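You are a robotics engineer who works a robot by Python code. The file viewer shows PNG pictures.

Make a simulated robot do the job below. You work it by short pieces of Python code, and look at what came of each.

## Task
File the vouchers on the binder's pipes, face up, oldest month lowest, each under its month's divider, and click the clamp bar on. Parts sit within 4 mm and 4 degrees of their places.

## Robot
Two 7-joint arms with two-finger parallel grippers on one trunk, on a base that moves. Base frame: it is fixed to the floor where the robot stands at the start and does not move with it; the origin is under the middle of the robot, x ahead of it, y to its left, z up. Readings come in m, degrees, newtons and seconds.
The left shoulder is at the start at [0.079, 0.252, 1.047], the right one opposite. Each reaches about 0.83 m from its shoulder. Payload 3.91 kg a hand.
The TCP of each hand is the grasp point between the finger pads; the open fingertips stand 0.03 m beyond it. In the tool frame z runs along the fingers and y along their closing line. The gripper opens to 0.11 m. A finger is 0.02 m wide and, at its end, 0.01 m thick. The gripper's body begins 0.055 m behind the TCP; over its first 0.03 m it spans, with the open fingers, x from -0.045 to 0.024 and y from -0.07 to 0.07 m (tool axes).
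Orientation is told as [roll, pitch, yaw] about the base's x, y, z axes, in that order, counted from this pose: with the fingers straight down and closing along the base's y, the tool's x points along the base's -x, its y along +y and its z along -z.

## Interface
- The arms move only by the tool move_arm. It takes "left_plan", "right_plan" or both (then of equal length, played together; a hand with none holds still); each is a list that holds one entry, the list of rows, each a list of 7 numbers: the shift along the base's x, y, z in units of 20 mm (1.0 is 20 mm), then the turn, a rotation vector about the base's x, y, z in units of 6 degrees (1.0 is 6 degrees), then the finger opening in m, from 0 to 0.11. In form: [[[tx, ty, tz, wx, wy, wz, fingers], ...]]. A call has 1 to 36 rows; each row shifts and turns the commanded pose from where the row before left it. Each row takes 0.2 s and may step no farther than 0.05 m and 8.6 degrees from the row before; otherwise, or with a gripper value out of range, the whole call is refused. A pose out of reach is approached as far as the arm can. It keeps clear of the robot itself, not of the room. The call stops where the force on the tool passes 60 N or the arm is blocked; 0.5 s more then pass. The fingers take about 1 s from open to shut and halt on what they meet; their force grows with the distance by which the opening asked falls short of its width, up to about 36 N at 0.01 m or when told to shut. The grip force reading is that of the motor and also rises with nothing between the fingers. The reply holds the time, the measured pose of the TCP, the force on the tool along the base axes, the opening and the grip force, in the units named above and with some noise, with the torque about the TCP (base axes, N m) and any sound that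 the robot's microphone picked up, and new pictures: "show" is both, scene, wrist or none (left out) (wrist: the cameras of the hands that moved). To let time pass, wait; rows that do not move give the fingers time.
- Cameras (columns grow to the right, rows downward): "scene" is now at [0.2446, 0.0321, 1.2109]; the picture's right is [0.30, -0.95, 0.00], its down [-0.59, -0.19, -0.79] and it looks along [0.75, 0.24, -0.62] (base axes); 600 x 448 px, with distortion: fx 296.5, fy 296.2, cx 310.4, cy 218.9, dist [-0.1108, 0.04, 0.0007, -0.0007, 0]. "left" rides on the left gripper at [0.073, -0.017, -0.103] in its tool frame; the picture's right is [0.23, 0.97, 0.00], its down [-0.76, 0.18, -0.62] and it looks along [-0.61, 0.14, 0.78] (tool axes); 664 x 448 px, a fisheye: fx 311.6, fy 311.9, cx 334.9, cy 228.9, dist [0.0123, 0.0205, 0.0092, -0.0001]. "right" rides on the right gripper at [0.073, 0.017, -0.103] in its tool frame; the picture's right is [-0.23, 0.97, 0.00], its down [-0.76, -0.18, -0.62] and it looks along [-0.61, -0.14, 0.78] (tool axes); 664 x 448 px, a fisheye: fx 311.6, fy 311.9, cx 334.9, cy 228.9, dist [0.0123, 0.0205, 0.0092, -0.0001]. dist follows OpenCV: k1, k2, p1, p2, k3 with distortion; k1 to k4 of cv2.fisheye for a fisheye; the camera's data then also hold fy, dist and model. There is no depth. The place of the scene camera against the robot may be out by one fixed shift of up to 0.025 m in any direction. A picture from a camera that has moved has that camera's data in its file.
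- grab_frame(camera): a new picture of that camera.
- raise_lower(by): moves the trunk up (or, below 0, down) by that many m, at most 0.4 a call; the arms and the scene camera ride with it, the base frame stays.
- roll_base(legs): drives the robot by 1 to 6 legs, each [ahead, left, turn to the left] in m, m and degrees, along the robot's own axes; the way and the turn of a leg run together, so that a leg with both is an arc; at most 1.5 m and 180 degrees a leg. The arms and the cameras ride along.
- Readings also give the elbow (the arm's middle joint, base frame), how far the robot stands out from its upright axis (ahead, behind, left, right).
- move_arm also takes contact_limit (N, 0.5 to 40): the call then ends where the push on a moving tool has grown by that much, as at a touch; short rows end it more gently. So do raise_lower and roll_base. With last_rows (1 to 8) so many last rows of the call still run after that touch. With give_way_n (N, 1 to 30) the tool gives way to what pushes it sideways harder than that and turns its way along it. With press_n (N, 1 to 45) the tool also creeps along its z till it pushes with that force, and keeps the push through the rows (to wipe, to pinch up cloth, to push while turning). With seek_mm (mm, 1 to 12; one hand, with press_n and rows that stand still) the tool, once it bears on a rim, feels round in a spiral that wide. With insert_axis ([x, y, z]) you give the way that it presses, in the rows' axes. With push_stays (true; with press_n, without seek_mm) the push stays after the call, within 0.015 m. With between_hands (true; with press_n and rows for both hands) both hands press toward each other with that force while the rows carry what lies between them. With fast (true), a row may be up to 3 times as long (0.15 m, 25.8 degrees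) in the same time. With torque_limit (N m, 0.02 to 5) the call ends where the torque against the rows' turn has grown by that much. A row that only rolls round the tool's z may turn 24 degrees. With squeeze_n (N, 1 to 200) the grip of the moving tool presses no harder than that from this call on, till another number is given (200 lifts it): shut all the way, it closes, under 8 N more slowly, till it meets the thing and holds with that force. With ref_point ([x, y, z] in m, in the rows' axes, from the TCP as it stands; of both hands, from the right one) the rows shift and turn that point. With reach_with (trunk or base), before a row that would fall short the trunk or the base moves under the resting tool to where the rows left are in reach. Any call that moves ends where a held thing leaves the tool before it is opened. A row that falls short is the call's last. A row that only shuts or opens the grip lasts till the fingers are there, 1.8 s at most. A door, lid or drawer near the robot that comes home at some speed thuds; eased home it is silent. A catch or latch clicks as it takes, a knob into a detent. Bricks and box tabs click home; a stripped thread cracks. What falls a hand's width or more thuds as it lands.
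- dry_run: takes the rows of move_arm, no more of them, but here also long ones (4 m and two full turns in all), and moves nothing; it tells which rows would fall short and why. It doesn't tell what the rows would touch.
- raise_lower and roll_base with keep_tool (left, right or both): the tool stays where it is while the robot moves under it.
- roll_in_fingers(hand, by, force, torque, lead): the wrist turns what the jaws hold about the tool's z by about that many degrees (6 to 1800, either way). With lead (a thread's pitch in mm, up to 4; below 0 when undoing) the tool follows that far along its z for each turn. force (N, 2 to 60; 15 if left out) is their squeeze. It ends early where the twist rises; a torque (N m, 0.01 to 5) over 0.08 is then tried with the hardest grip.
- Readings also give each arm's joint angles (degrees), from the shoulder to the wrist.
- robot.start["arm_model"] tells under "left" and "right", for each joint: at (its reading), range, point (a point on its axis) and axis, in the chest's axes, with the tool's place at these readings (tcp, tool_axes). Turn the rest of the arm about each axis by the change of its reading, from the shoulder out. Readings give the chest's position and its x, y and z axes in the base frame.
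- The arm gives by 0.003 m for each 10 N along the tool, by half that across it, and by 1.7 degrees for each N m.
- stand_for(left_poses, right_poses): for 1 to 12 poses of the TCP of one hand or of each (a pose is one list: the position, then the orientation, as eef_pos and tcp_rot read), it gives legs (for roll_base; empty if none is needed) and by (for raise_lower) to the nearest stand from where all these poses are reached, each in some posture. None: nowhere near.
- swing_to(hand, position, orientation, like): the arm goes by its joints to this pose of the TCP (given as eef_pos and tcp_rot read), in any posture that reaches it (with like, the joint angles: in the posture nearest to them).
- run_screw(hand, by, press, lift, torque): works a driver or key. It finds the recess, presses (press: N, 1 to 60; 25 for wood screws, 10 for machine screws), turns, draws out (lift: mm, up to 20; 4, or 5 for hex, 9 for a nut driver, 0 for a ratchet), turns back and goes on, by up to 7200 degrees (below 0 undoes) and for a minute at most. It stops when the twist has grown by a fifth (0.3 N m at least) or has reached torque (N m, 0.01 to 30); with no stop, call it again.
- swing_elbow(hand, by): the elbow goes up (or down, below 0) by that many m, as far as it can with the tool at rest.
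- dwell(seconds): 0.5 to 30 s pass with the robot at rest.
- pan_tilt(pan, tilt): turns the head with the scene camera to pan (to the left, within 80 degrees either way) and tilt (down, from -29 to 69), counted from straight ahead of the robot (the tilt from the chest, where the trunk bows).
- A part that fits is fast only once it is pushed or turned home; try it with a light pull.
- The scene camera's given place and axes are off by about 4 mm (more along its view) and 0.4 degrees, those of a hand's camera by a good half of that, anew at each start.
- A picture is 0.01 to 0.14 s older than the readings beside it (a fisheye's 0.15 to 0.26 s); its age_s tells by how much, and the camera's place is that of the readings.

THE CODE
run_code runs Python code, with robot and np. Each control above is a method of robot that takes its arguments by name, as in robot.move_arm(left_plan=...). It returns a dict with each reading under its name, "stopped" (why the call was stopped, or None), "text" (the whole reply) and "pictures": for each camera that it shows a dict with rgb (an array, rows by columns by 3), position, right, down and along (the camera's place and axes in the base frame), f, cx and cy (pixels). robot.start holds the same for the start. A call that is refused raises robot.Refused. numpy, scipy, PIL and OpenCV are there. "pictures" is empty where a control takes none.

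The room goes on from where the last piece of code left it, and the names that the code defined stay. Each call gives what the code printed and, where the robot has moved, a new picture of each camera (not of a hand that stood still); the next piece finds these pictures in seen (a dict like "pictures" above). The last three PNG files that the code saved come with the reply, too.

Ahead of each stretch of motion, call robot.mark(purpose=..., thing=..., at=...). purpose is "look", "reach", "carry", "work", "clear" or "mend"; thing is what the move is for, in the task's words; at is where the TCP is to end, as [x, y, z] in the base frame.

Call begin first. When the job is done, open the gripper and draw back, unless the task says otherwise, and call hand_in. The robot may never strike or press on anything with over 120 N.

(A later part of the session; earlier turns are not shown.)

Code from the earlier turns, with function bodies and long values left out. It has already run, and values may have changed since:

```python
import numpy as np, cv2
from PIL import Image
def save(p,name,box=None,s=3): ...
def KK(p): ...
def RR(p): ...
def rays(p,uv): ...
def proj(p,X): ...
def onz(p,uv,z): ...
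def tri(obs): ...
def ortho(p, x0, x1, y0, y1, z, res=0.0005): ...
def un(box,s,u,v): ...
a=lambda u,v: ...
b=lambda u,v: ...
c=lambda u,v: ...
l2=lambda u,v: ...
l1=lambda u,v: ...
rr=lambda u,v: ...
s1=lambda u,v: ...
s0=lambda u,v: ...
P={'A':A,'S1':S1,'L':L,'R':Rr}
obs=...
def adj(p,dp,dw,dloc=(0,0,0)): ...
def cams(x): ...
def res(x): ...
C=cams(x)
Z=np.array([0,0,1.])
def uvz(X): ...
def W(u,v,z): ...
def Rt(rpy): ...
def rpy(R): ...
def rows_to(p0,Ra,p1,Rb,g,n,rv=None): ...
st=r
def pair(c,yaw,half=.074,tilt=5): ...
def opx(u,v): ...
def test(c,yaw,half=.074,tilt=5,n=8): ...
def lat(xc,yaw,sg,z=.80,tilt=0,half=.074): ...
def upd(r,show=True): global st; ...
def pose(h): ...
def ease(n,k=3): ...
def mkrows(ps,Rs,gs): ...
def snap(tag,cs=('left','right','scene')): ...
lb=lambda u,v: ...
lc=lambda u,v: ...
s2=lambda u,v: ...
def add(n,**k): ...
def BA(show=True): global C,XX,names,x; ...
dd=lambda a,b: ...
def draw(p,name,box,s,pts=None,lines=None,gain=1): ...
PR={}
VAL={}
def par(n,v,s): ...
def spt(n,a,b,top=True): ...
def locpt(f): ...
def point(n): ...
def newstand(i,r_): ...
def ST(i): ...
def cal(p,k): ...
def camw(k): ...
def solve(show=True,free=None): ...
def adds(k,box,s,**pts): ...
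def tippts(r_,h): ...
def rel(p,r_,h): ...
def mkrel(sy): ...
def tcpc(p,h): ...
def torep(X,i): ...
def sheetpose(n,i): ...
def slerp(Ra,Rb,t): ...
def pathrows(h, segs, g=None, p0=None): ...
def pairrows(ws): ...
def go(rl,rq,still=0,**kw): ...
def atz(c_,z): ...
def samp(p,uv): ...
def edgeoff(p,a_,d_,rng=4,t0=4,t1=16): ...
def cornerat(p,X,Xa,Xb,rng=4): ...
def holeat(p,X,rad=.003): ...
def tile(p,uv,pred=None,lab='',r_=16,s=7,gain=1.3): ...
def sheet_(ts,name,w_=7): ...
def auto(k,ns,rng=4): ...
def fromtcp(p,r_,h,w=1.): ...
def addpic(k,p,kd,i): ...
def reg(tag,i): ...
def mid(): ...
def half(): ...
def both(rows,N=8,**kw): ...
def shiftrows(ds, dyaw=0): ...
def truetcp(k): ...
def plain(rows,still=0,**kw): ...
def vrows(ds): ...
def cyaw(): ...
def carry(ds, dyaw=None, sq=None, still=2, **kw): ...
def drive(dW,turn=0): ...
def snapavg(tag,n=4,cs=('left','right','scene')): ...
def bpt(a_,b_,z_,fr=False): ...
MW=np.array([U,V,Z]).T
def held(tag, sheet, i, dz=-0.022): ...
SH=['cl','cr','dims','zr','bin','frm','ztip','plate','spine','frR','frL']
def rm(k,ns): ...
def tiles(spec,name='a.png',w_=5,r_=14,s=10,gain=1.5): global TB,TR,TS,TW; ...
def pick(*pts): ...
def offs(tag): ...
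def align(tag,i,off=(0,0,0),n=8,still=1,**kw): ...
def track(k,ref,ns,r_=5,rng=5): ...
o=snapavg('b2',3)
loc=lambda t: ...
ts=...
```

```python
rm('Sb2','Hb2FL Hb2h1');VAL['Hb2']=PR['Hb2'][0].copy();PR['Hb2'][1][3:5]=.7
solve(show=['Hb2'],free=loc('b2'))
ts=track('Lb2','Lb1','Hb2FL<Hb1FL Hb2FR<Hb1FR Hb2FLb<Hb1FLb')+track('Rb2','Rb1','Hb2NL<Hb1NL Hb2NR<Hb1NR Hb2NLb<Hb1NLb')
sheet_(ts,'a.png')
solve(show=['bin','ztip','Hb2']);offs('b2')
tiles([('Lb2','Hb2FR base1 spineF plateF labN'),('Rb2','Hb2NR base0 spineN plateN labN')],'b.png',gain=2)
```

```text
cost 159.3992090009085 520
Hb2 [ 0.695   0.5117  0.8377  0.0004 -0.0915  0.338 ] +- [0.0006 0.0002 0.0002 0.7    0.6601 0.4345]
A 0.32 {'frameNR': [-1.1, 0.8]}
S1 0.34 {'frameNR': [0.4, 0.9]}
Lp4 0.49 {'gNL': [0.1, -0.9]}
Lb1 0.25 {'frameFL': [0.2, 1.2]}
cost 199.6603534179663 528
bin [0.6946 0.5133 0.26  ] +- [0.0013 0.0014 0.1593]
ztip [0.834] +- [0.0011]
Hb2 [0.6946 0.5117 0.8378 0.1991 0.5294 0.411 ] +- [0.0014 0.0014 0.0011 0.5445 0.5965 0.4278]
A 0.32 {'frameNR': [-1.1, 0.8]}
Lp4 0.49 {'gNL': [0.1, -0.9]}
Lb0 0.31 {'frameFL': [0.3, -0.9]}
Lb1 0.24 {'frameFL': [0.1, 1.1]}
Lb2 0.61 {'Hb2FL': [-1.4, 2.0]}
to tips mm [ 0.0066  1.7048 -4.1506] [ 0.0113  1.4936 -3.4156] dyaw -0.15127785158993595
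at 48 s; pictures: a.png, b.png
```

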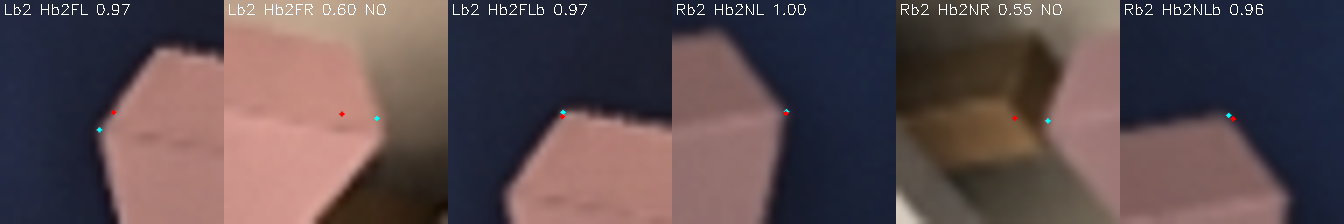

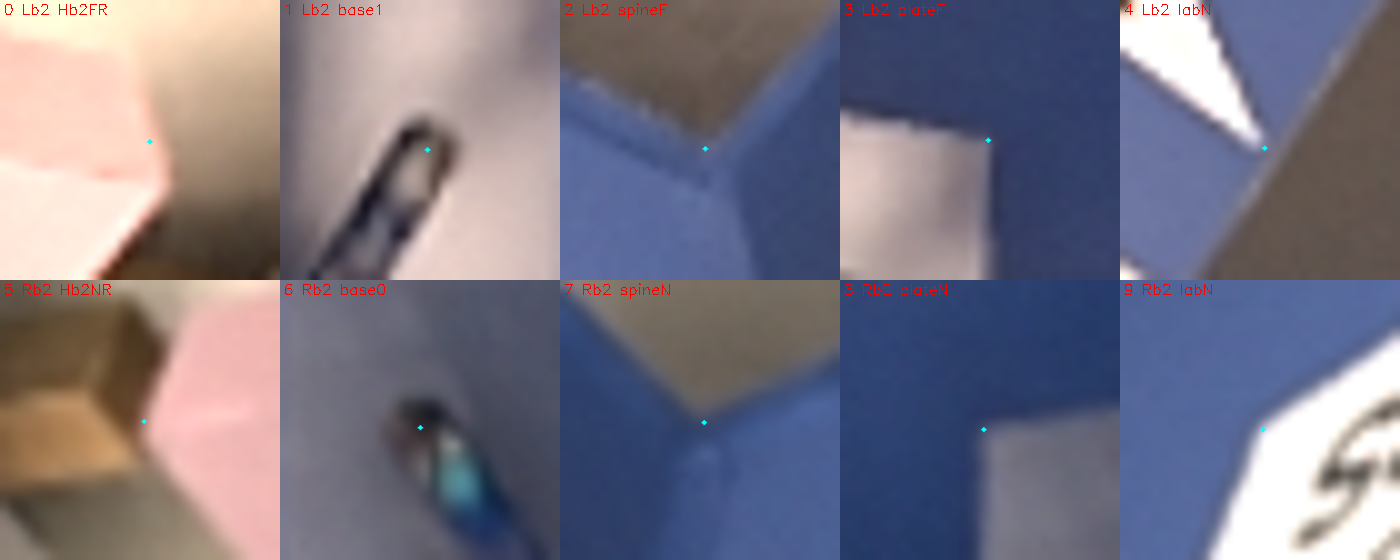

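```python
def copyheld(t,t0):
    for c_,hl in (('L','h1'),('R','h0')):
        d_=np.array(obs['H'+t+hl][c_+t])-obs['H'+t0+hl][c_+t0];print('hole shift px',d_)
        for n in list(obs):
            if n.startswith('H'+t0) and c_+t0 in obs[n] and not n.endswith(hl): add('H'+t+n[1+len(t0):],**{c_+t:tuple(np.array(obs[n][c_+t0])+d_)})
copyheld('b2','b1');pick((430,144),(418,428),(1260,423))
solve(show=['bin','ztip','Hb2','Hb1','Hb0']);offs('b2')
```

```text
hole shift px [ 0.0258 -0.0078]
hole shift px [-0.0071 -0.036 ]
cost 185.09289741557956 538
bin [0.6948 0.5133 0.2637] +- [0.0013 0.0014 0.1563]
ztip [0.8339] +- [0.0011]
Hb0 [ 0.6985  0.4578  0.863  -0.2957 -0.31   -0.4239] +- [0.0013 0.0013 0.001  0.0879 0.1491 0.1441]
Hb1 [ 0.6947  0.4862  0.8422 -0.3046 -0.3007  0.0908] +- [0.0013 0.0013 0.0011 0.0893 0.1418 0.146 ]
Hb2 [ 0.6954  0.5117  0.8377 -0.335  -0.3125  0.1638] +- [0.0013 0.0014 0.0011 0.0907 0.154  0.148 ]
A 0.32 {'frameNR': [-1.1, 0.8]}
Lp4 0.49 {'gNL': [0.1, -0.9]}
Lb1 0.25 {'frameFL': [0.1, 1.1]}
to tips mm [-0.6124  1.5322 -3.5863] [-0.6117  1.6698 -4.0202] dyaw 0.09851590179546099
at 48 s; pictures: none, as the robot has not moved
```

```python
def remeasure(t,t0,sheet,i,n=2,skip=(),rng=4):
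    o=snapavg(t,n);reg(t,i);addpic('S'+t,o['scene'],'s',i);held(t,sheet,i,HDZ)
    ts=[]
    for c_,hl in (('L','h1'),('R','h0')):
        p=camw(c_+t);X=onz(p,[obs['H'+t0+hl][c_+t0]],point('H'+t+hl)[2])[0]
        uv=holeat(p,X);add('H'+t+hl,**{c_+t:tuple(uv)});ts.append(tile(p,uv,proj(p,X)[0],c_+' hole'))
    copyheld(t,t0)
    for c_ in 'LRS':
        ns=[n for n in obs if c_+t0 in obs[n] and not n.startswith('H') and not any(n.startswith(s_) for s_ in skip)]
        if ns: ts+=track(c_+t,c_+t0,' '.join(ns),3 if c_=='S' else 6,rng)
    solve(show=['H'+t],free=loc(t));sheet_(ts,'a.png');return offs(t)
HDZ=-.022
align('b2',2,(0,0,.0025),n=2,still=2)
remeasure('b3','b2','pink',2)
```

```text
to tips mm [-0.6124  1.5322 -3.5863] [-0.6117  1.6698 -4.0202] dyaw 0.09851590179546099
t 48.4 stopped: None
left [0.5502, 0.6986, 0.8592] [0.0, -6.2, -157.8] uvz [0.7741 0.4376 0.8592] F [13.8  2.1 -1.1] T [ 0.06 -0.33 -0.12] g 0.0608 0.3
right [0.409, 0.6401, 0.8579] [-0.1, -6.1, 22.3] uvz [0.6213 0.437  0.8579] F [-14.4  -1.4  -1.4] T [-0.03  0.3  -0.11] g 0.0611 0.3
   left_mean force: [12.33, 7.21, -1.16]
   right_mean force: [-12.46, -6.56, -1.12]
   left joints allow a turn about the tool's z of: [250.0, -90.0]
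   right joints allow a turn about the tool's z of: [280.0, -60.0]
   robot x, y, heading: [-0.0171, 0.5516, 0.1]
   chest position: [0.0466, 0.5518, 1.0583]
mid [0.6977 0.4373 0.8585] half 0.07642214993050118
hole shift px [ 0.08   -0.1703]
hole shift px [0.0994 0.176 ]
cost 183.2948955362841 600
Hb3 [ 0.6949  0.5136  0.8361 -0.2982 -0.5181  0.1118] +- [0.0002 0.0001 0.0001 0.0788 0.1496 0.069 ]
A 0.32 {'frameNR': [-1.1, 0.8]}
Lp4 0.49 {'gNL': [0.1, -0.9]}
Lb1 0.25 {'frameFL': [0.1, 1.1]}
to tips mm [-0.1684 -0.4907 -1.7751] [-0.1658 -0.2813 -2.4951] dyaw 0.14993057585696348
at 48 s; pictures: scene, a.png
```

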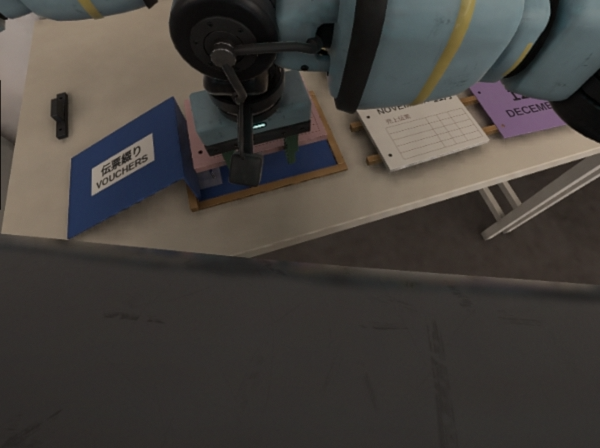

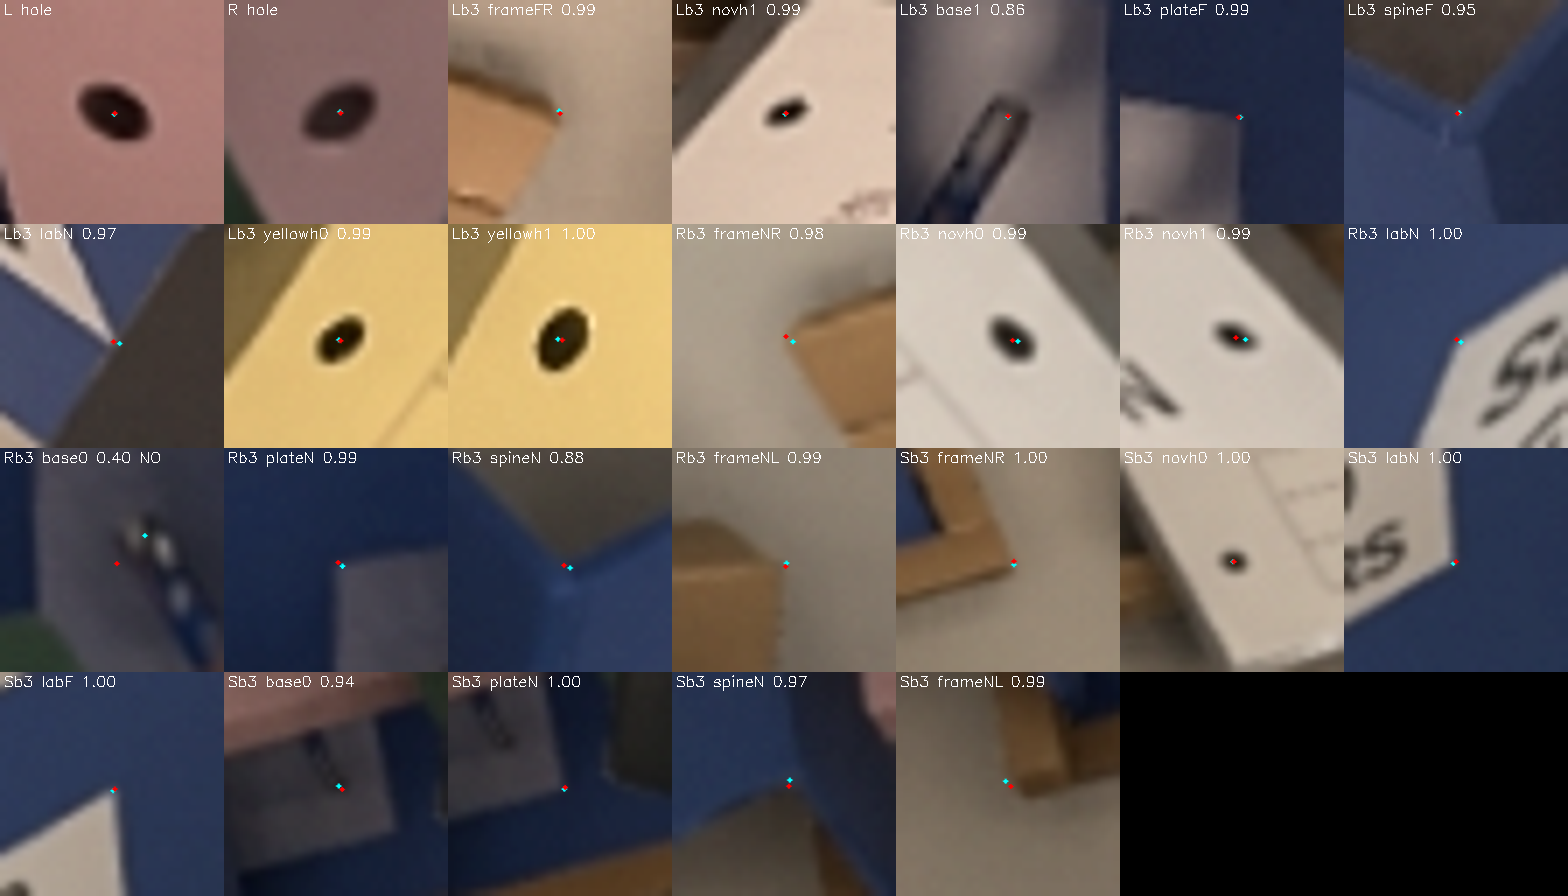

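```python
def net():
    k='_mean force' if 'left_mean force' in st else '_contact_force'
    f=uvz(np.array(st['left'+k])+st['right'+k]);print('net force',np.round(f,2));return f
ds=[W(-.0001,-.0002,-.001)]+[W(0,0,-v) for v in (.001,.001,.001,.0015,.002,.0025,.003,.002)]
carry(ds,contact_limit=3,still=2);net()
o=snap('b4')
Image.fromarray(np.hstack([draw(o['left'],None,(110,130,250,270),5,gain=1.5),draw(o['right'],None,(430,120,570,260),5,gain=1.5)])).save('a.png')
```

```text
t 50.8 stopped: None
left [0.5483, 0.6972, 0.8449] [0.0, -6.2, -157.8] uvz [0.7718 0.437  0.8449] F [14.8  1.9 -1. ] T [ 0.04 -0.37 -0.13] g 0.0608 0.1
right [0.408, 0.6398, 0.8435] [0.0, -6.1, 22.4] uvz [0.6203 0.4371 0.8435] F [-14.7  -1.8  -0.5] T [-0.05  0.33 -0.1 ] g 0.0611 0.5
   left_mean force: [13.14, 7.26, -1.14]
   right_mean force: [-13.27, -7.04, -0.92]
   left joints allow a turn about the tool's z of: [250.0, -90.0]
   right joints allow a turn about the tool's z of: [290.0, -60.0]
   robot x, y, heading: [-0.0171, 0.5516, 0.1]
   chest position: [0.0465, 0.5518, 1.0583]
mid [0.6961 0.4371 0.8442] half 0.07579711406115673
net force [-0.04  0.25 -2.06]
at 51 s; pictures: scene, right, left, a.png
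```

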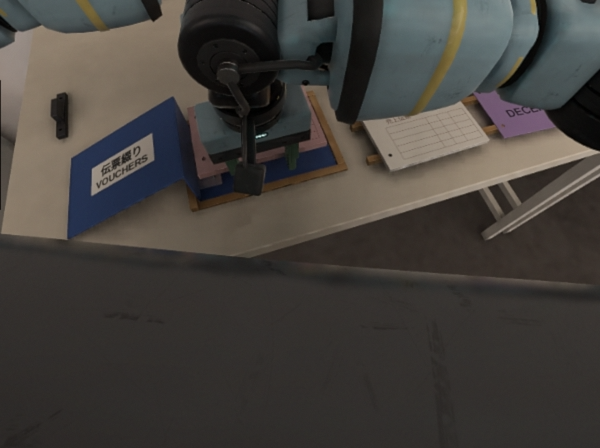

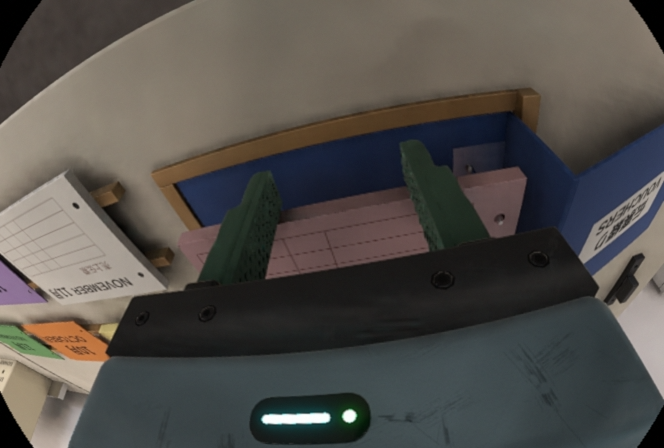

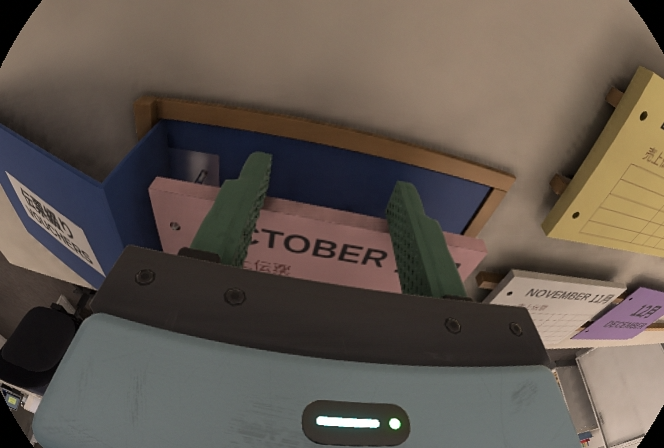

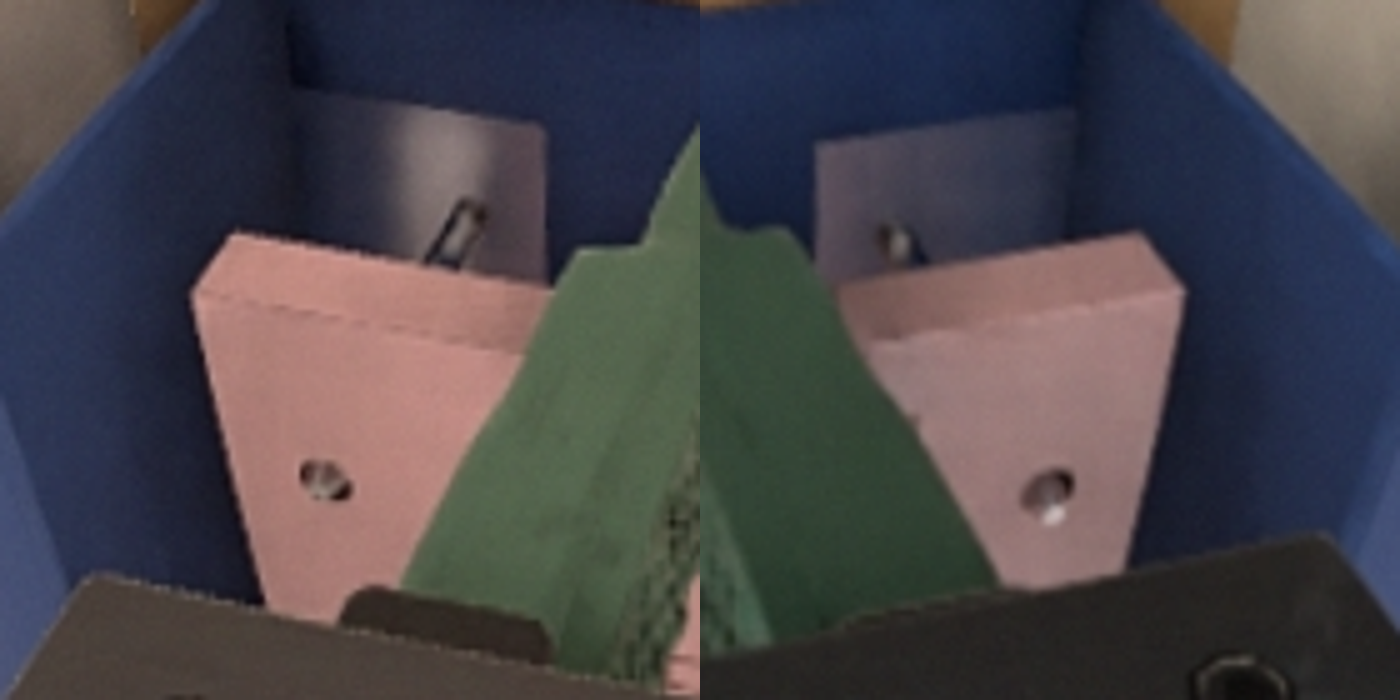

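```python
carry(np.diff(ease(9,3))[:,None]*W(0,0,-.028),contact_limit=4,still=2);net()
```

```text
t 53.2 stopped: None
left [0.5491, 0.6983, 0.8165] [0.0, -6.3, -157.6] uvz [0.773  0.4377 0.8165] F [14.   1.   0.5] T [ 0.08 -0.33 -0.07] g 0.0608 0.3
right [0.409, 0.6392, 0.8156] [0.0, -6.1, 22.4] uvz [0.621  0.4362 0.8156] F [-14.9  -1.5   2.8] T [-0.02  0.32 -0.09] g 0.0611 0.7
   left_mean force: [13.31, 6.22, -1.12]
   right_mean force: [-11.9, -6.73, 1.77]
   left joints allow a turn about the tool's z of: [250.0, -90.0]
   right joints allow a turn about the tool's z of: [290.0, -60.0]
   robot x, y, heading: [-0.017, 0.5516, 0.1]
   chest position: [0.0465, 0.5517, 1.0583]
mid [0.697 0.437 0.816] half 0.07602899118099625
net force [ 1.11 -1.01  0.65]
at 53 s; pictures: scene, right, left
```

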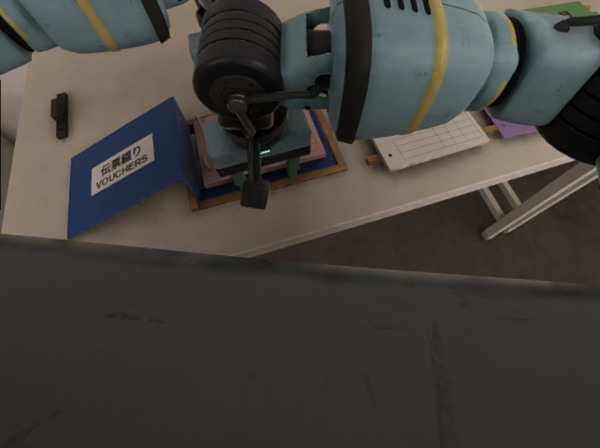

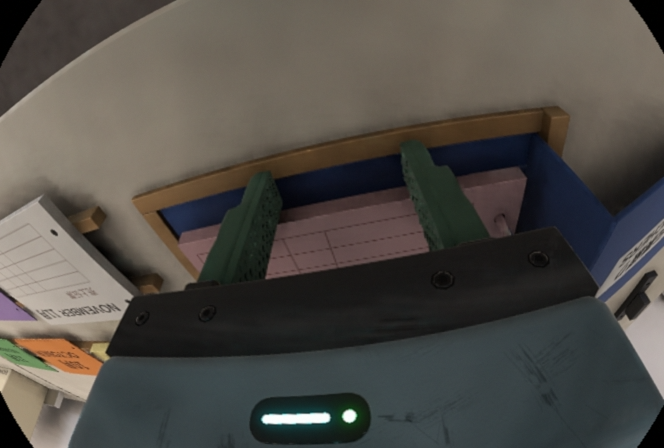

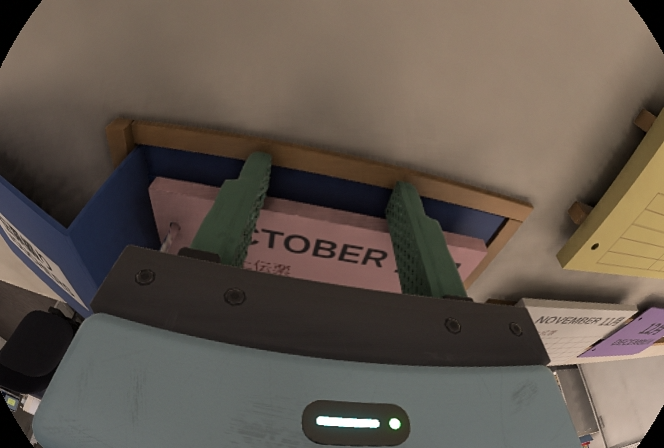

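```python
robot.mark(purpose="clear",thing="October vouchers",at=list(W(.697-.085,.40,.88)))
def release(up=.0012):
    sq=-np.array([.001,.001,.0008,.0007,.0007,.001,.002,.003]);ds=np.zeros((len(sq),3));ds[0,2]=up
    carry(ds,sq=sq,still=0)
release()
o=snap('b5')
Image.fromarray(np.vstack([draw(o['left'],None,(100,110,550,280),3,gain=1.5),draw(o['right'],None,(130,100,580,270),3,gain=1.5)])).save('a.png')
```

```text
t 55.1 stopped: None
left [0.5548, 0.6981, 0.8166] [0.2, -7.2, -157.9] uvz [0.7782 0.4354 0.8166] F [ 0.8 -0.5 -0.3] T [-0.02 -0.01  0.02] g 0.0608 0.1
right [0.4033, 0.6374, 0.8167] [0.1, -7.2, 22.2] uvz [0.615  0.4367 0.8167] F [ 0.6  0.5 -0.5] T [ 0.01  0.02 -0.03] g 0.0611 0.1
   left joints allow a turn about the tool's z of: [240.0, -90.0]
   right joints allow a turn about the tool's z of: [290.0, -60.0]
   robot x, y, heading: [-0.0171, 0.5516, 0.1]
   chest position: [0.0464, 0.5518, 1.0583]
mid [0.6966 0.436  0.8166] half 0.08160384488490723
at 55 s; pictures: scene, right, left, a.png
```

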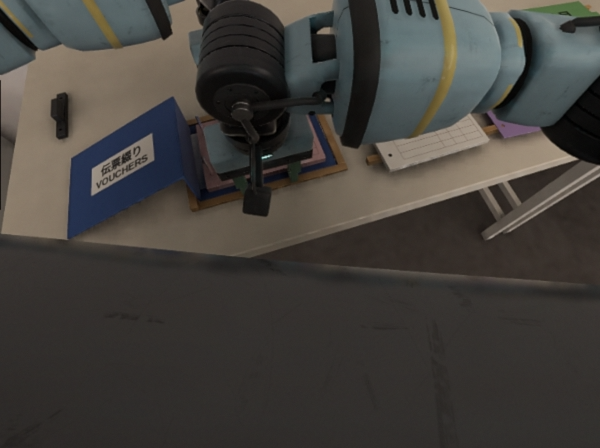

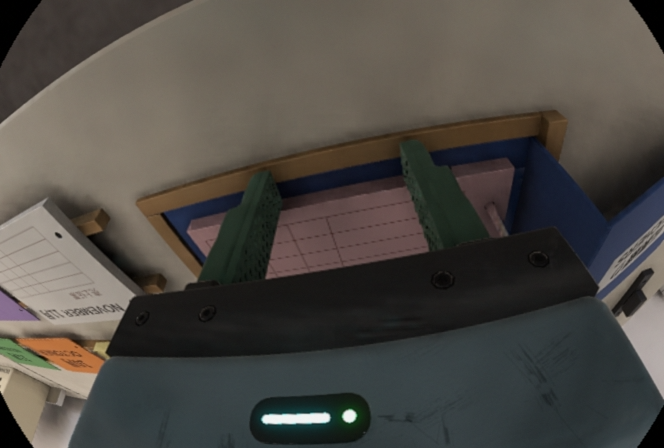

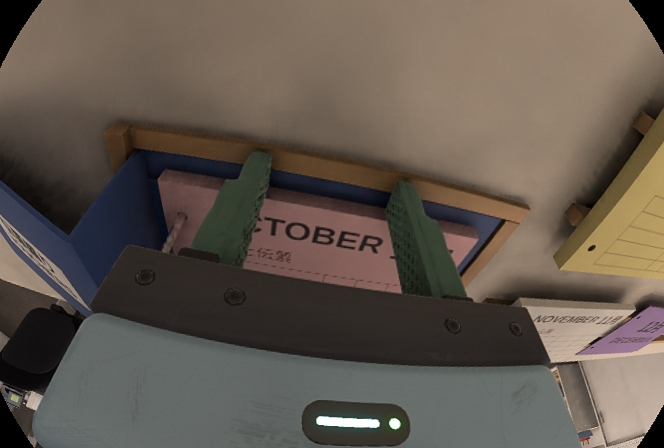

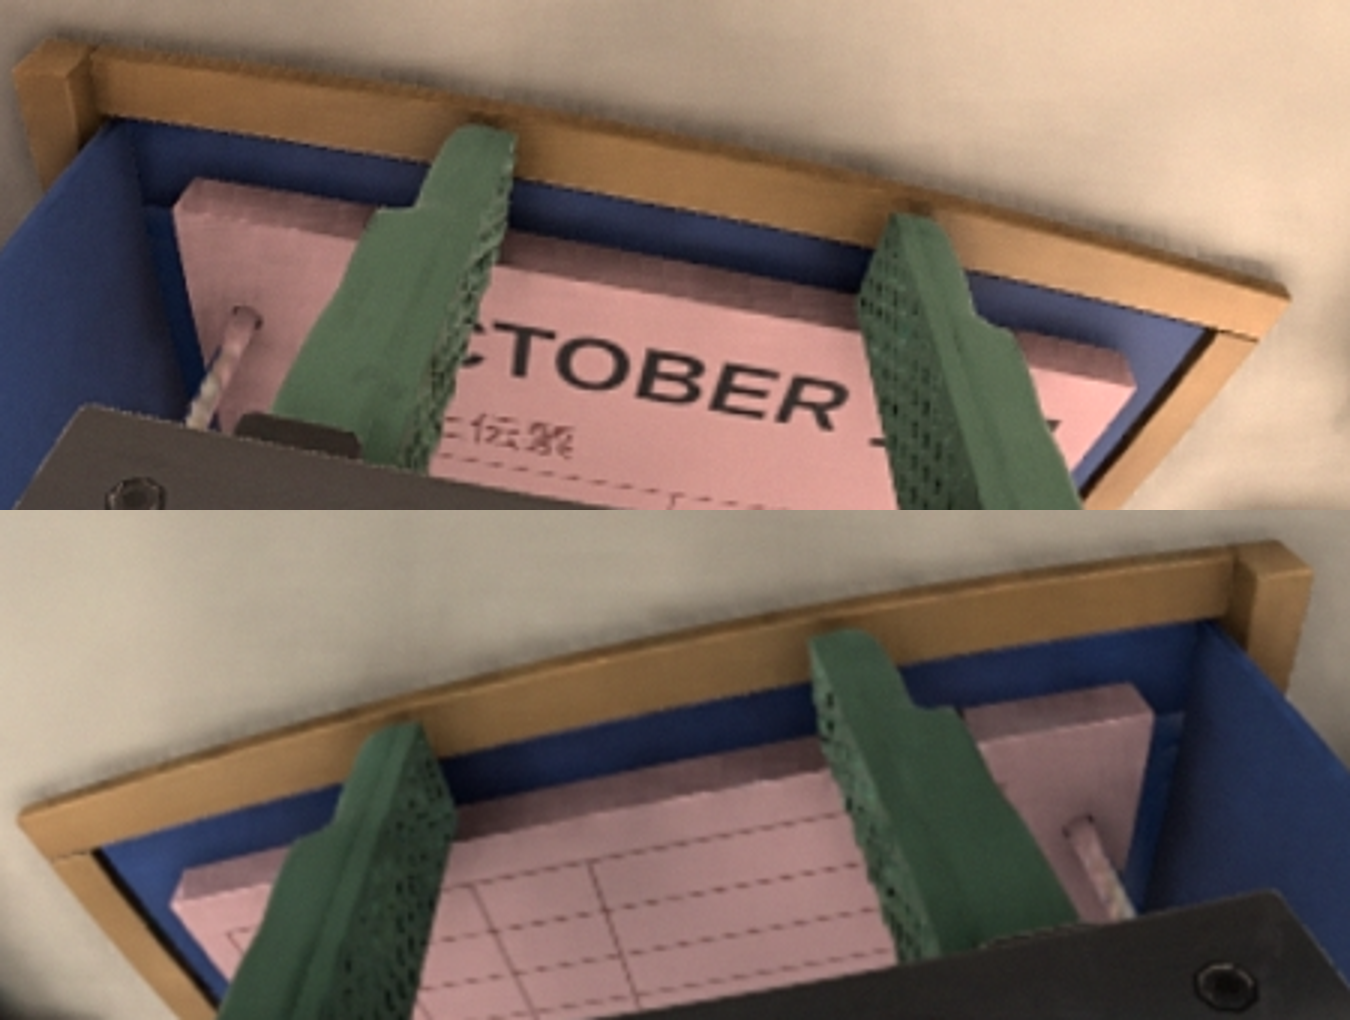

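```python
reg('b5',2)
def outline(z0,z1):
    Ln,Wd,pt,ed=VAL['dims'];cs_=[(-Wd/2,ed),(Wd/2,ed),(Wd/2,ed-Ln),(-Wd/2,ed-Ln)]
    return [bpt(a_,b_,z_) for a_,b_ in cs_ for z_ in (z0,z1)]+[bpt(s_*pt/2,0,z1) for s_ in (-1,1)]
ts=track('Lb5','Lb3','frameFR spineF yellowh0')+track('Rb5','Rb3','frameNR spineN frameNL novh0');solve(show=[],free=loc('b5'))
pts=outline(.7832,.7928)
Image.fromarray(np.vstack([draw(camw('Lb5'),None,(100,110,550,280),3,pts,gain=1.5),draw(camw('Rb5'),None,(130,100,580,270),3,pts,gain=1.5)])).save('a.png')
for z_ in (.77,.1):
    print(z_,'L',onz(C['L'],[(330,2),(200,2),(100,2),(48,2),(25,30),(3,70),(3,120)],z_)[:,:2].round(2).tolist())
    print(z_,'R',onz(C['R'],[(330,2),(450,2),(550,2),(620,2),(645,30),(661,70)],z_)[:,:2].round(2).tolist())
def rob(x_,y_,z_):
    X,Y,h=st['robot x, y, heading'];h=np.radians(h);return np.array([X+x_*np.cos(h)-y_*np.sin(h),Y+x_*np.sin(h)+y_*np.cos(h),z_])
for xy in ((.56,0.02),(.58,.06),(.59,.12),(.60,.12),(.61,.14)):
    rl,rq=pairrows([(atz(mid(),.885),22.3,.086,4),(rob(*xy,.885),24.3,.086,4),(rob(*xy,.815),24.3,.084,4),(rob(*xy,.815),24.3,.072,2)])
    print(xy,robot.dry_run(left_plan=[rl],right_plan=[rq])['text'][:150])
```

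```text
cost 192.8713479298071 610
A 0.32 {'frameNR': [-1.1, 0.8]}
Lp4 0.49 {'gNL': [0.1, -0.9]}
Lb1 0.25 {'frameFL': [0.1, 1.1]}
0.77 L [[0.19, 0.41], [0.21, 0.28], [0.21, 0.16], [0.21, 0.08], [0.24, 0.03], [0.29, -0.03], [0.37, -0.06]]
0.77 R [[0.32, -0.14], [0.33, -0.03], [0.34, 0.08], [0.34, 0.17], [0.37, 0.22], [0.42, 0.26]]
0.1 L [[0.16, 0.4], [0.22, 0.0], [0.22, -0.37], [0.21, -0.61], [0.31, -0.75], [0.47, -0.93], [0.7, -1.02]]
0.1 R [[0.29, -0.14], [0.34, 0.2], [0.36, 0.55], [0.35, 0.86], [0.45, 1.0], [0.6, 1.14]]
(0.56, 0.02) every row is in reach
(0.58, 0.06) every row is in reach
(0.59, 0.12) every row is in reach
(0.6, 0.12) every row is in reach
(0.61, 0.14) every row is in reach
at 55 s; pictures: scene, a.png
```

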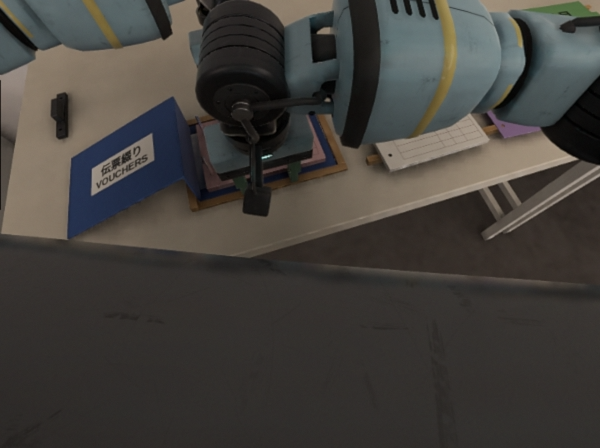

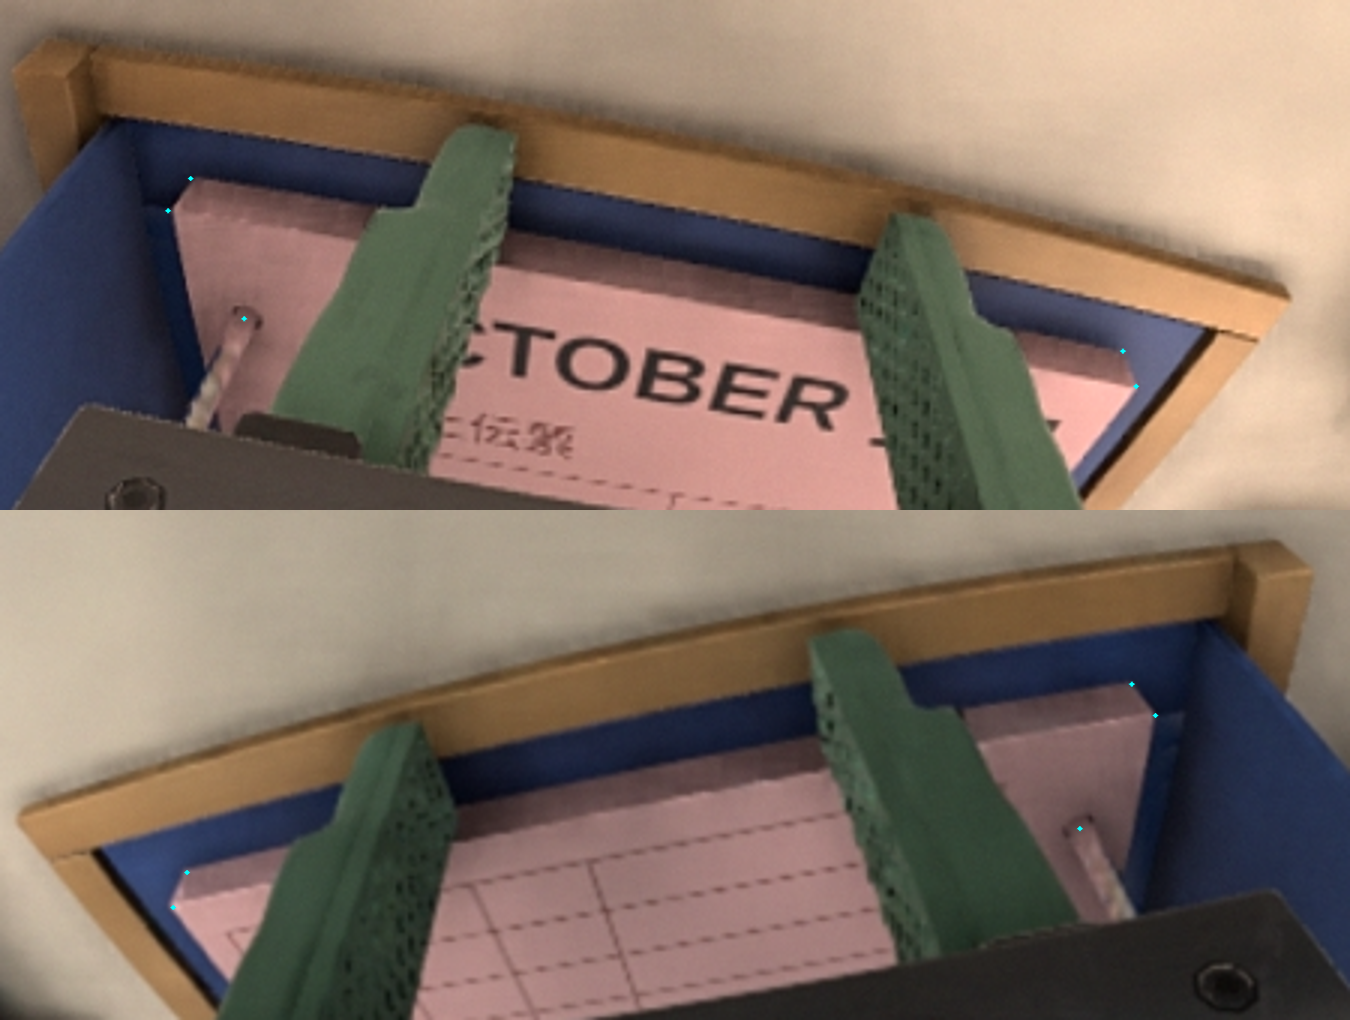

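```python
NS=2
def tosheet(n,xy,thing,zh=.87):
    global NS
    cs,yw=sheetpose(n,NS)
    go(*pairrows([(atz(mid(),mid()[2]+.035),cyaw(),.086,2),(rob(*xy,zh),yw,.088,4)]))
    robot.mark(purpose="reach",thing=thing,at=list(pair(atz(cs,.816),yw,.076)[1][0]))
    drive(cs-mid());NS+=1;newstand(NS,st)
tosheet('o',(.58,.10),"October divider")
o=snapavg('o0',2);reg('o0',NS);print(st['left_joint angles'])
tiles([('Lo0','oFL oFR oh1 gFL yellowFR'),('Ro0','oNL oNR pFL pFR ph1')],r_=20,s=7)
```

```text
t 57.1 stopped: None
left [0.6415, 0.6899, 0.871] [-0.1, -6.9, -155.3] uvz [0.8553 0.3949 0.871 ] F [-0.  -0.5 -0.6] T [ 0.04  0.01 -0.04] g 0.0608 0.1
right [0.4826, 0.6151, 0.8721] [0.1, -7.0, 24.8] uvz [0.6799 0.386  0.8721] F [-0.5 -0.7 -0.3] T [-0.01 -0.01 -0.01] g 0.0611 0.1
   left joints allow a turn about the tool's z of: [230.0, -110.0]
   right joints allow a turn about the tool's z of: [300.0, -50.0]
   robot x, y, heading: [-0.0171, 0.5516, 0.1]
   chest position: [0.0463, 0.5519, 1.0583]
leg [0.2175305782012685, -0.37965340420192684, 0]
t 61.2 stopped: None
left [0.8631, 0.302, 0.872] [-0.1, -6.9, -155.3] uvz [ 0.9131 -0.0481  0.872 ] F [-0.4  1.1  1.2] T [-0.02 -0.    0.  ] g 0.0608 0.0
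right [0.7034, 0.2277, 0.8705] [0.0, -7.1, 24.8] uvz [ 0.7372 -0.0562  0.8705] F [-0.5 -0.2  0.1] T [-0.04 -0.01 -0.03] g 0.0611 0.0
   robot x, y, heading: [0.2026, 0.163, -0.1]
   chest position: [0.2667, 0.1623, 1.0586]
mid [ 0.8252 -0.0522  0.8713]
[122.0, 13.3, -83.8, 48.0, -89.0, 97.1, 59.8]
at 61 s; pictures: scene, right, left, a.png
```

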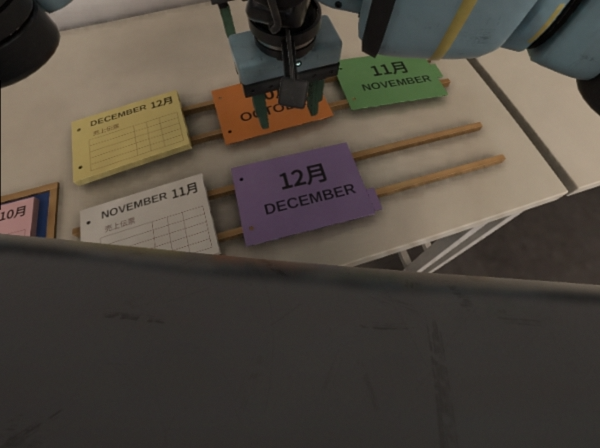

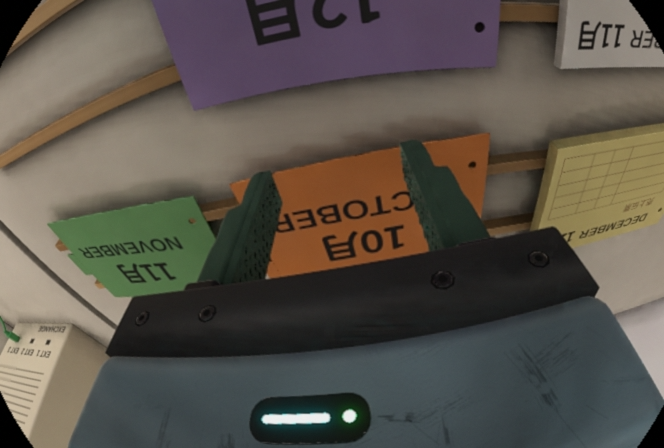

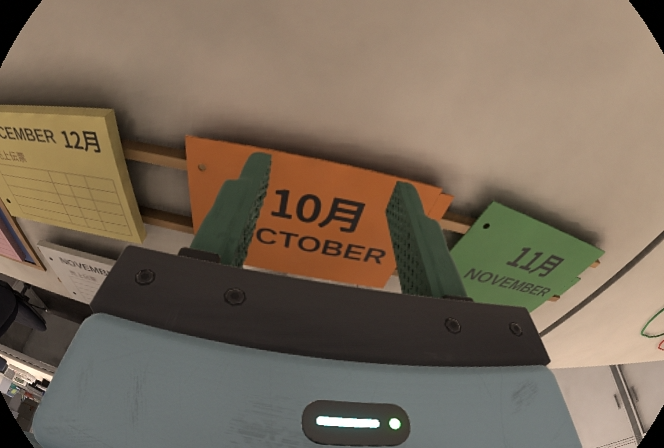

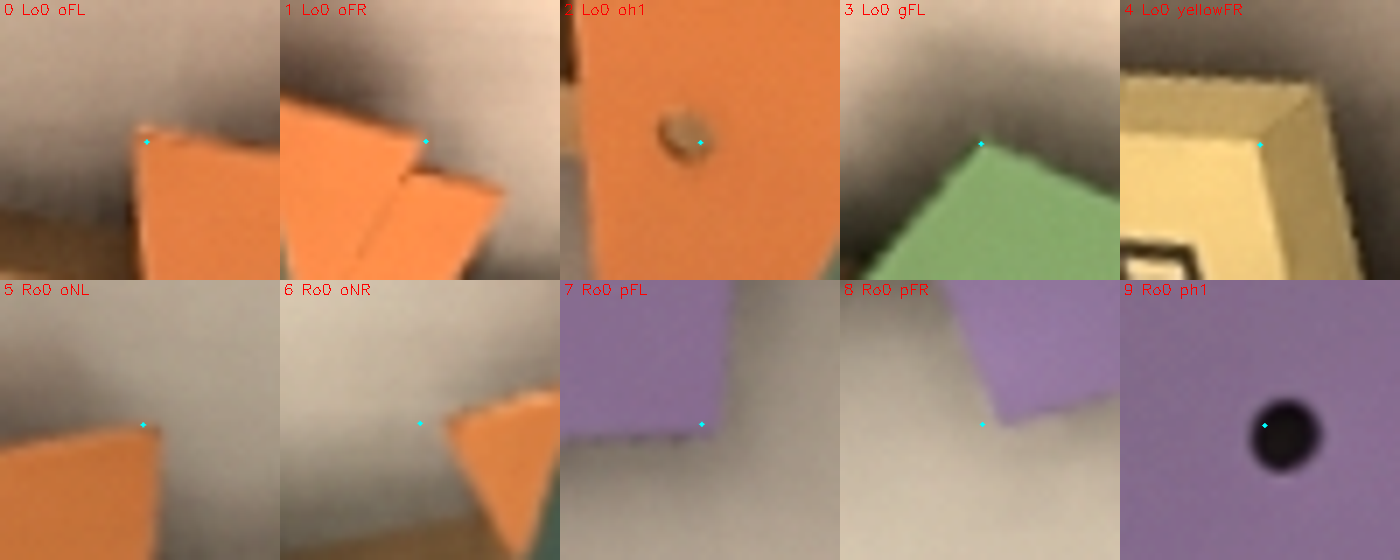

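```python
pick((133,128),(427,136),(686,134),(986,139),(1258,142),(162,429),(441,423),(716,436),(1003,429),(1286,435))
solve(show=['o','st%d'%NS,'dims'])
def grasp(n,hf=.0727,z=.8155):
    cs,yw=sheetpose(n,NS)
    go(*pairrows([(atz(cs,.835),yw,.085,3),(atz(cs,z),yw,.083,2),(atz(cs,z),yw,.0775,2),(atz(cs,z),yw,hf,3)]),still=2);print(uvz(mid()),half());net()
grasp('o')
o=snap('o1')
```

```text
cost 221.20627448850223 630
dims [0.1811 0.1271 0.0796 0.0119] +- [0.0004 0.0003 0.0002 0.0001]
o [ 0.8254 -0.0448  2.0582  0.0007] +- [0.0012 0.0008 0.1224 0.0002]
st3 [-0.0008 -0.0016 -0.0002] +- [0.0012 0.0014 0.0016]
A 0.32 {'frameNR': [-1.1, 0.8]}
R2 0.43 {'yellowFR': [-1.2, 0.2]}
Lp4 0.48 {'gNL': [0.1, -0.9]}
Lb1 0.27 {'frameFL': [0.1, 1.3]}
Sb1 0.29 {'frameNL': [-0.4, -1.0]}
Sb2 0.38 {'base0': [0.9, -0.1]}
t 64.0 stopped: None
left [0.8507, 0.304, 0.8162] [-0.1, -6.1, -155.6] uvz [ 0.9024 -0.0415  0.8162] F [9.8 1.  0.6] T [ 0.   -0.26 -0.03] g 0.0608 0.0
right [0.7121, 0.2426, 0.8159] [0.0, -6.4, 24.4] uvz [ 0.7509 -0.0458  0.8159] F [-10.1  -0.5   1.9] T [-0.05  0.26 -0.05] g 0.0611 0.3
   left_mean force: [9.13, 4.77, 0.29]
   right_mean force: [-8.71, -3.99, 1.48]
   left joints allow a turn about the tool's z of: [230.0, -110.0]
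   right joints allow a turn about the tool's z of: [310.0, -50.0]
   robot x, y, heading: [0.2028, 0.1628, -0.1]
   chest position: [0.2671, 0.1618, 1.0586]
[ 0.8267 -0.0436  0.816 ] 0.07579579473823073
net force [0.68 0.56 1.77]
at 64 s; pictures: scene, right, left
```

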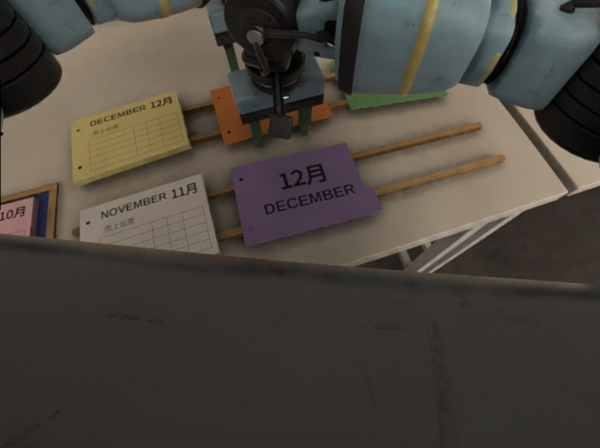

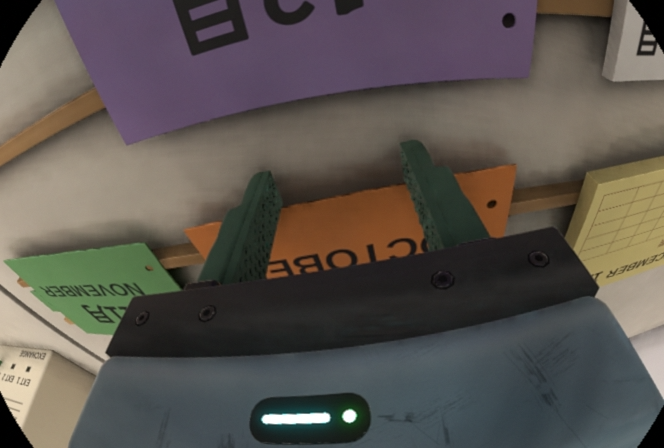

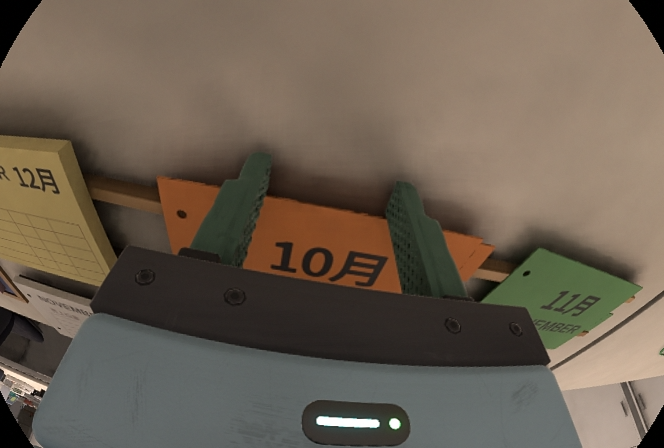

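```python
def lift(thing,xy=None,zh=.872,extra=.0005,n=12):
    robot.mark(purpose="carry",thing=thing,at=list(W(.621,.437,.82)))
    d_=np.zeros(3) if xy is None else rob(*xy,mid()[2])-mid()
    sz=np.diff(ease(n,5));s=np.r_[np.zeros(3),np.diff(ease(n-3,4))]
    carry(sz[:,None]*Z*(zh-mid()[2])+s[:,None]*d_,s*(22.45-cyaw()),[extra*.6,extra*.4]);net()
lift("October divider",(.54,.10))
o=snap('o2')
```

```text
t 66.9 stopped: None
left [0.8139, 0.2914, 0.8721] [0.2, -6.0, -157.1] uvz [ 0.8636 -0.0392  0.8721] F [10.5  0.1 -0.4] T [-0.02 -0.25 -0.05] g 0.0608 0.1
right [0.6739, 0.2337, 0.8718] [-0.1, -6.1, 22.8] uvz [ 0.7122 -0.0395  0.8718] F [-10.5   0.3   0. ] T [0.03 0.24 0.02] g 0.0611 0.2
   left_mean force: [9.56, 4.62, -0.21]
   right_mean force: [-9.54, -4.97, -0.05]
   left joints allow a turn about the tool's z of: [240.0, -100.0]
   right joints allow a turn about the tool's z of: [290.0, -50.0]
   robot x, y, heading: [0.2028, 0.1628, -0.1]
   chest position: [0.2672, 0.1618, 1.0586]
mid [ 0.7879 -0.0394  0.872 ] half 0.07571225132037743
net force [-0.11 -0.33 -0.26]
at 67 s; pictures: scene, right, left
```

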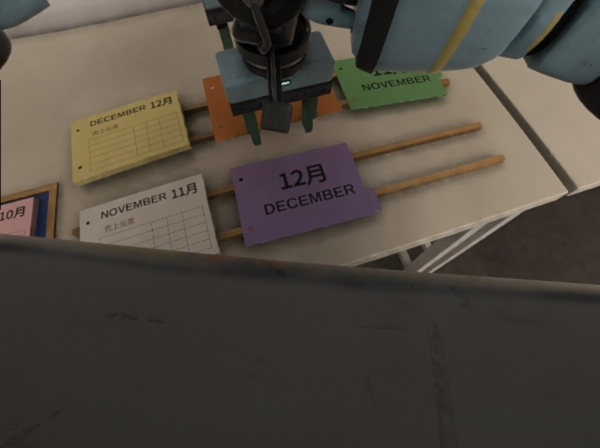

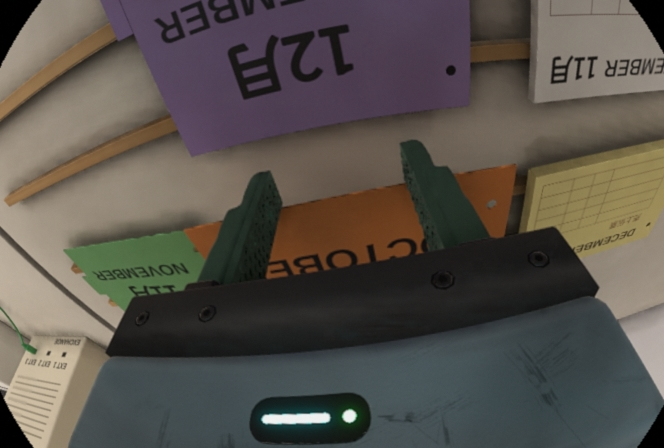

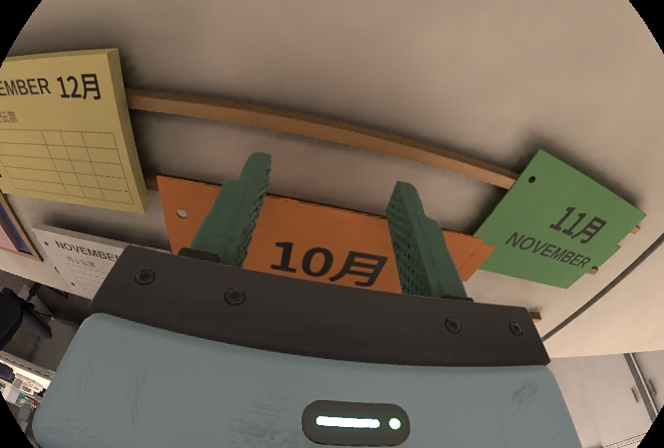

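```python
def tobinder(tag,sheet,v=.405):
    global NS
    drive(W(.697,v,0)-mid());NS+=1;newstand(NS,st)
    o=snapavg(tag,3);reg(tag,NS);addpic('S'+tag,o['scene'],'s',NS);held(tag,sheet,NS,HDZ)
tobinder('c0','o')
tiles([('Lc0','Hc0FL Hc0FR Hc0h1 frameFR tip1 spineF labN'),('Rc0','Hc0NL Hc0NR Hc0h0 frameNR tip0 spineN frameNL labF')])
```

```text
leg [-0.25336554800740685, 0.37619924604415245, 0]
t 82.7 stopped: None
left [0.5626, 0.6692, 0.8704] [0.2, -6.1, -157.0] uvz [0.7745 0.4057 0.8704] F [9.7 0.9 0.1] T [ 0.05 -0.27 -0.1 ] g 0.0608 0.5
right [0.4235, 0.611, 0.8707] [-0.2, -6.1, 23.0] uvz [0.6237 0.4046 0.8707] F [-10.1  -1.2   0. ] T [0.   0.27 0.03] g 0.0611 0.0
   robot x, y, heading: [-0.0438, 0.5391, 0.1]
   chest position: [0.0157, 0.5385, 1.0571]
mid [0.6991 0.4051 0.8705]
at 83 s; pictures: scene, right, left, a.png
```

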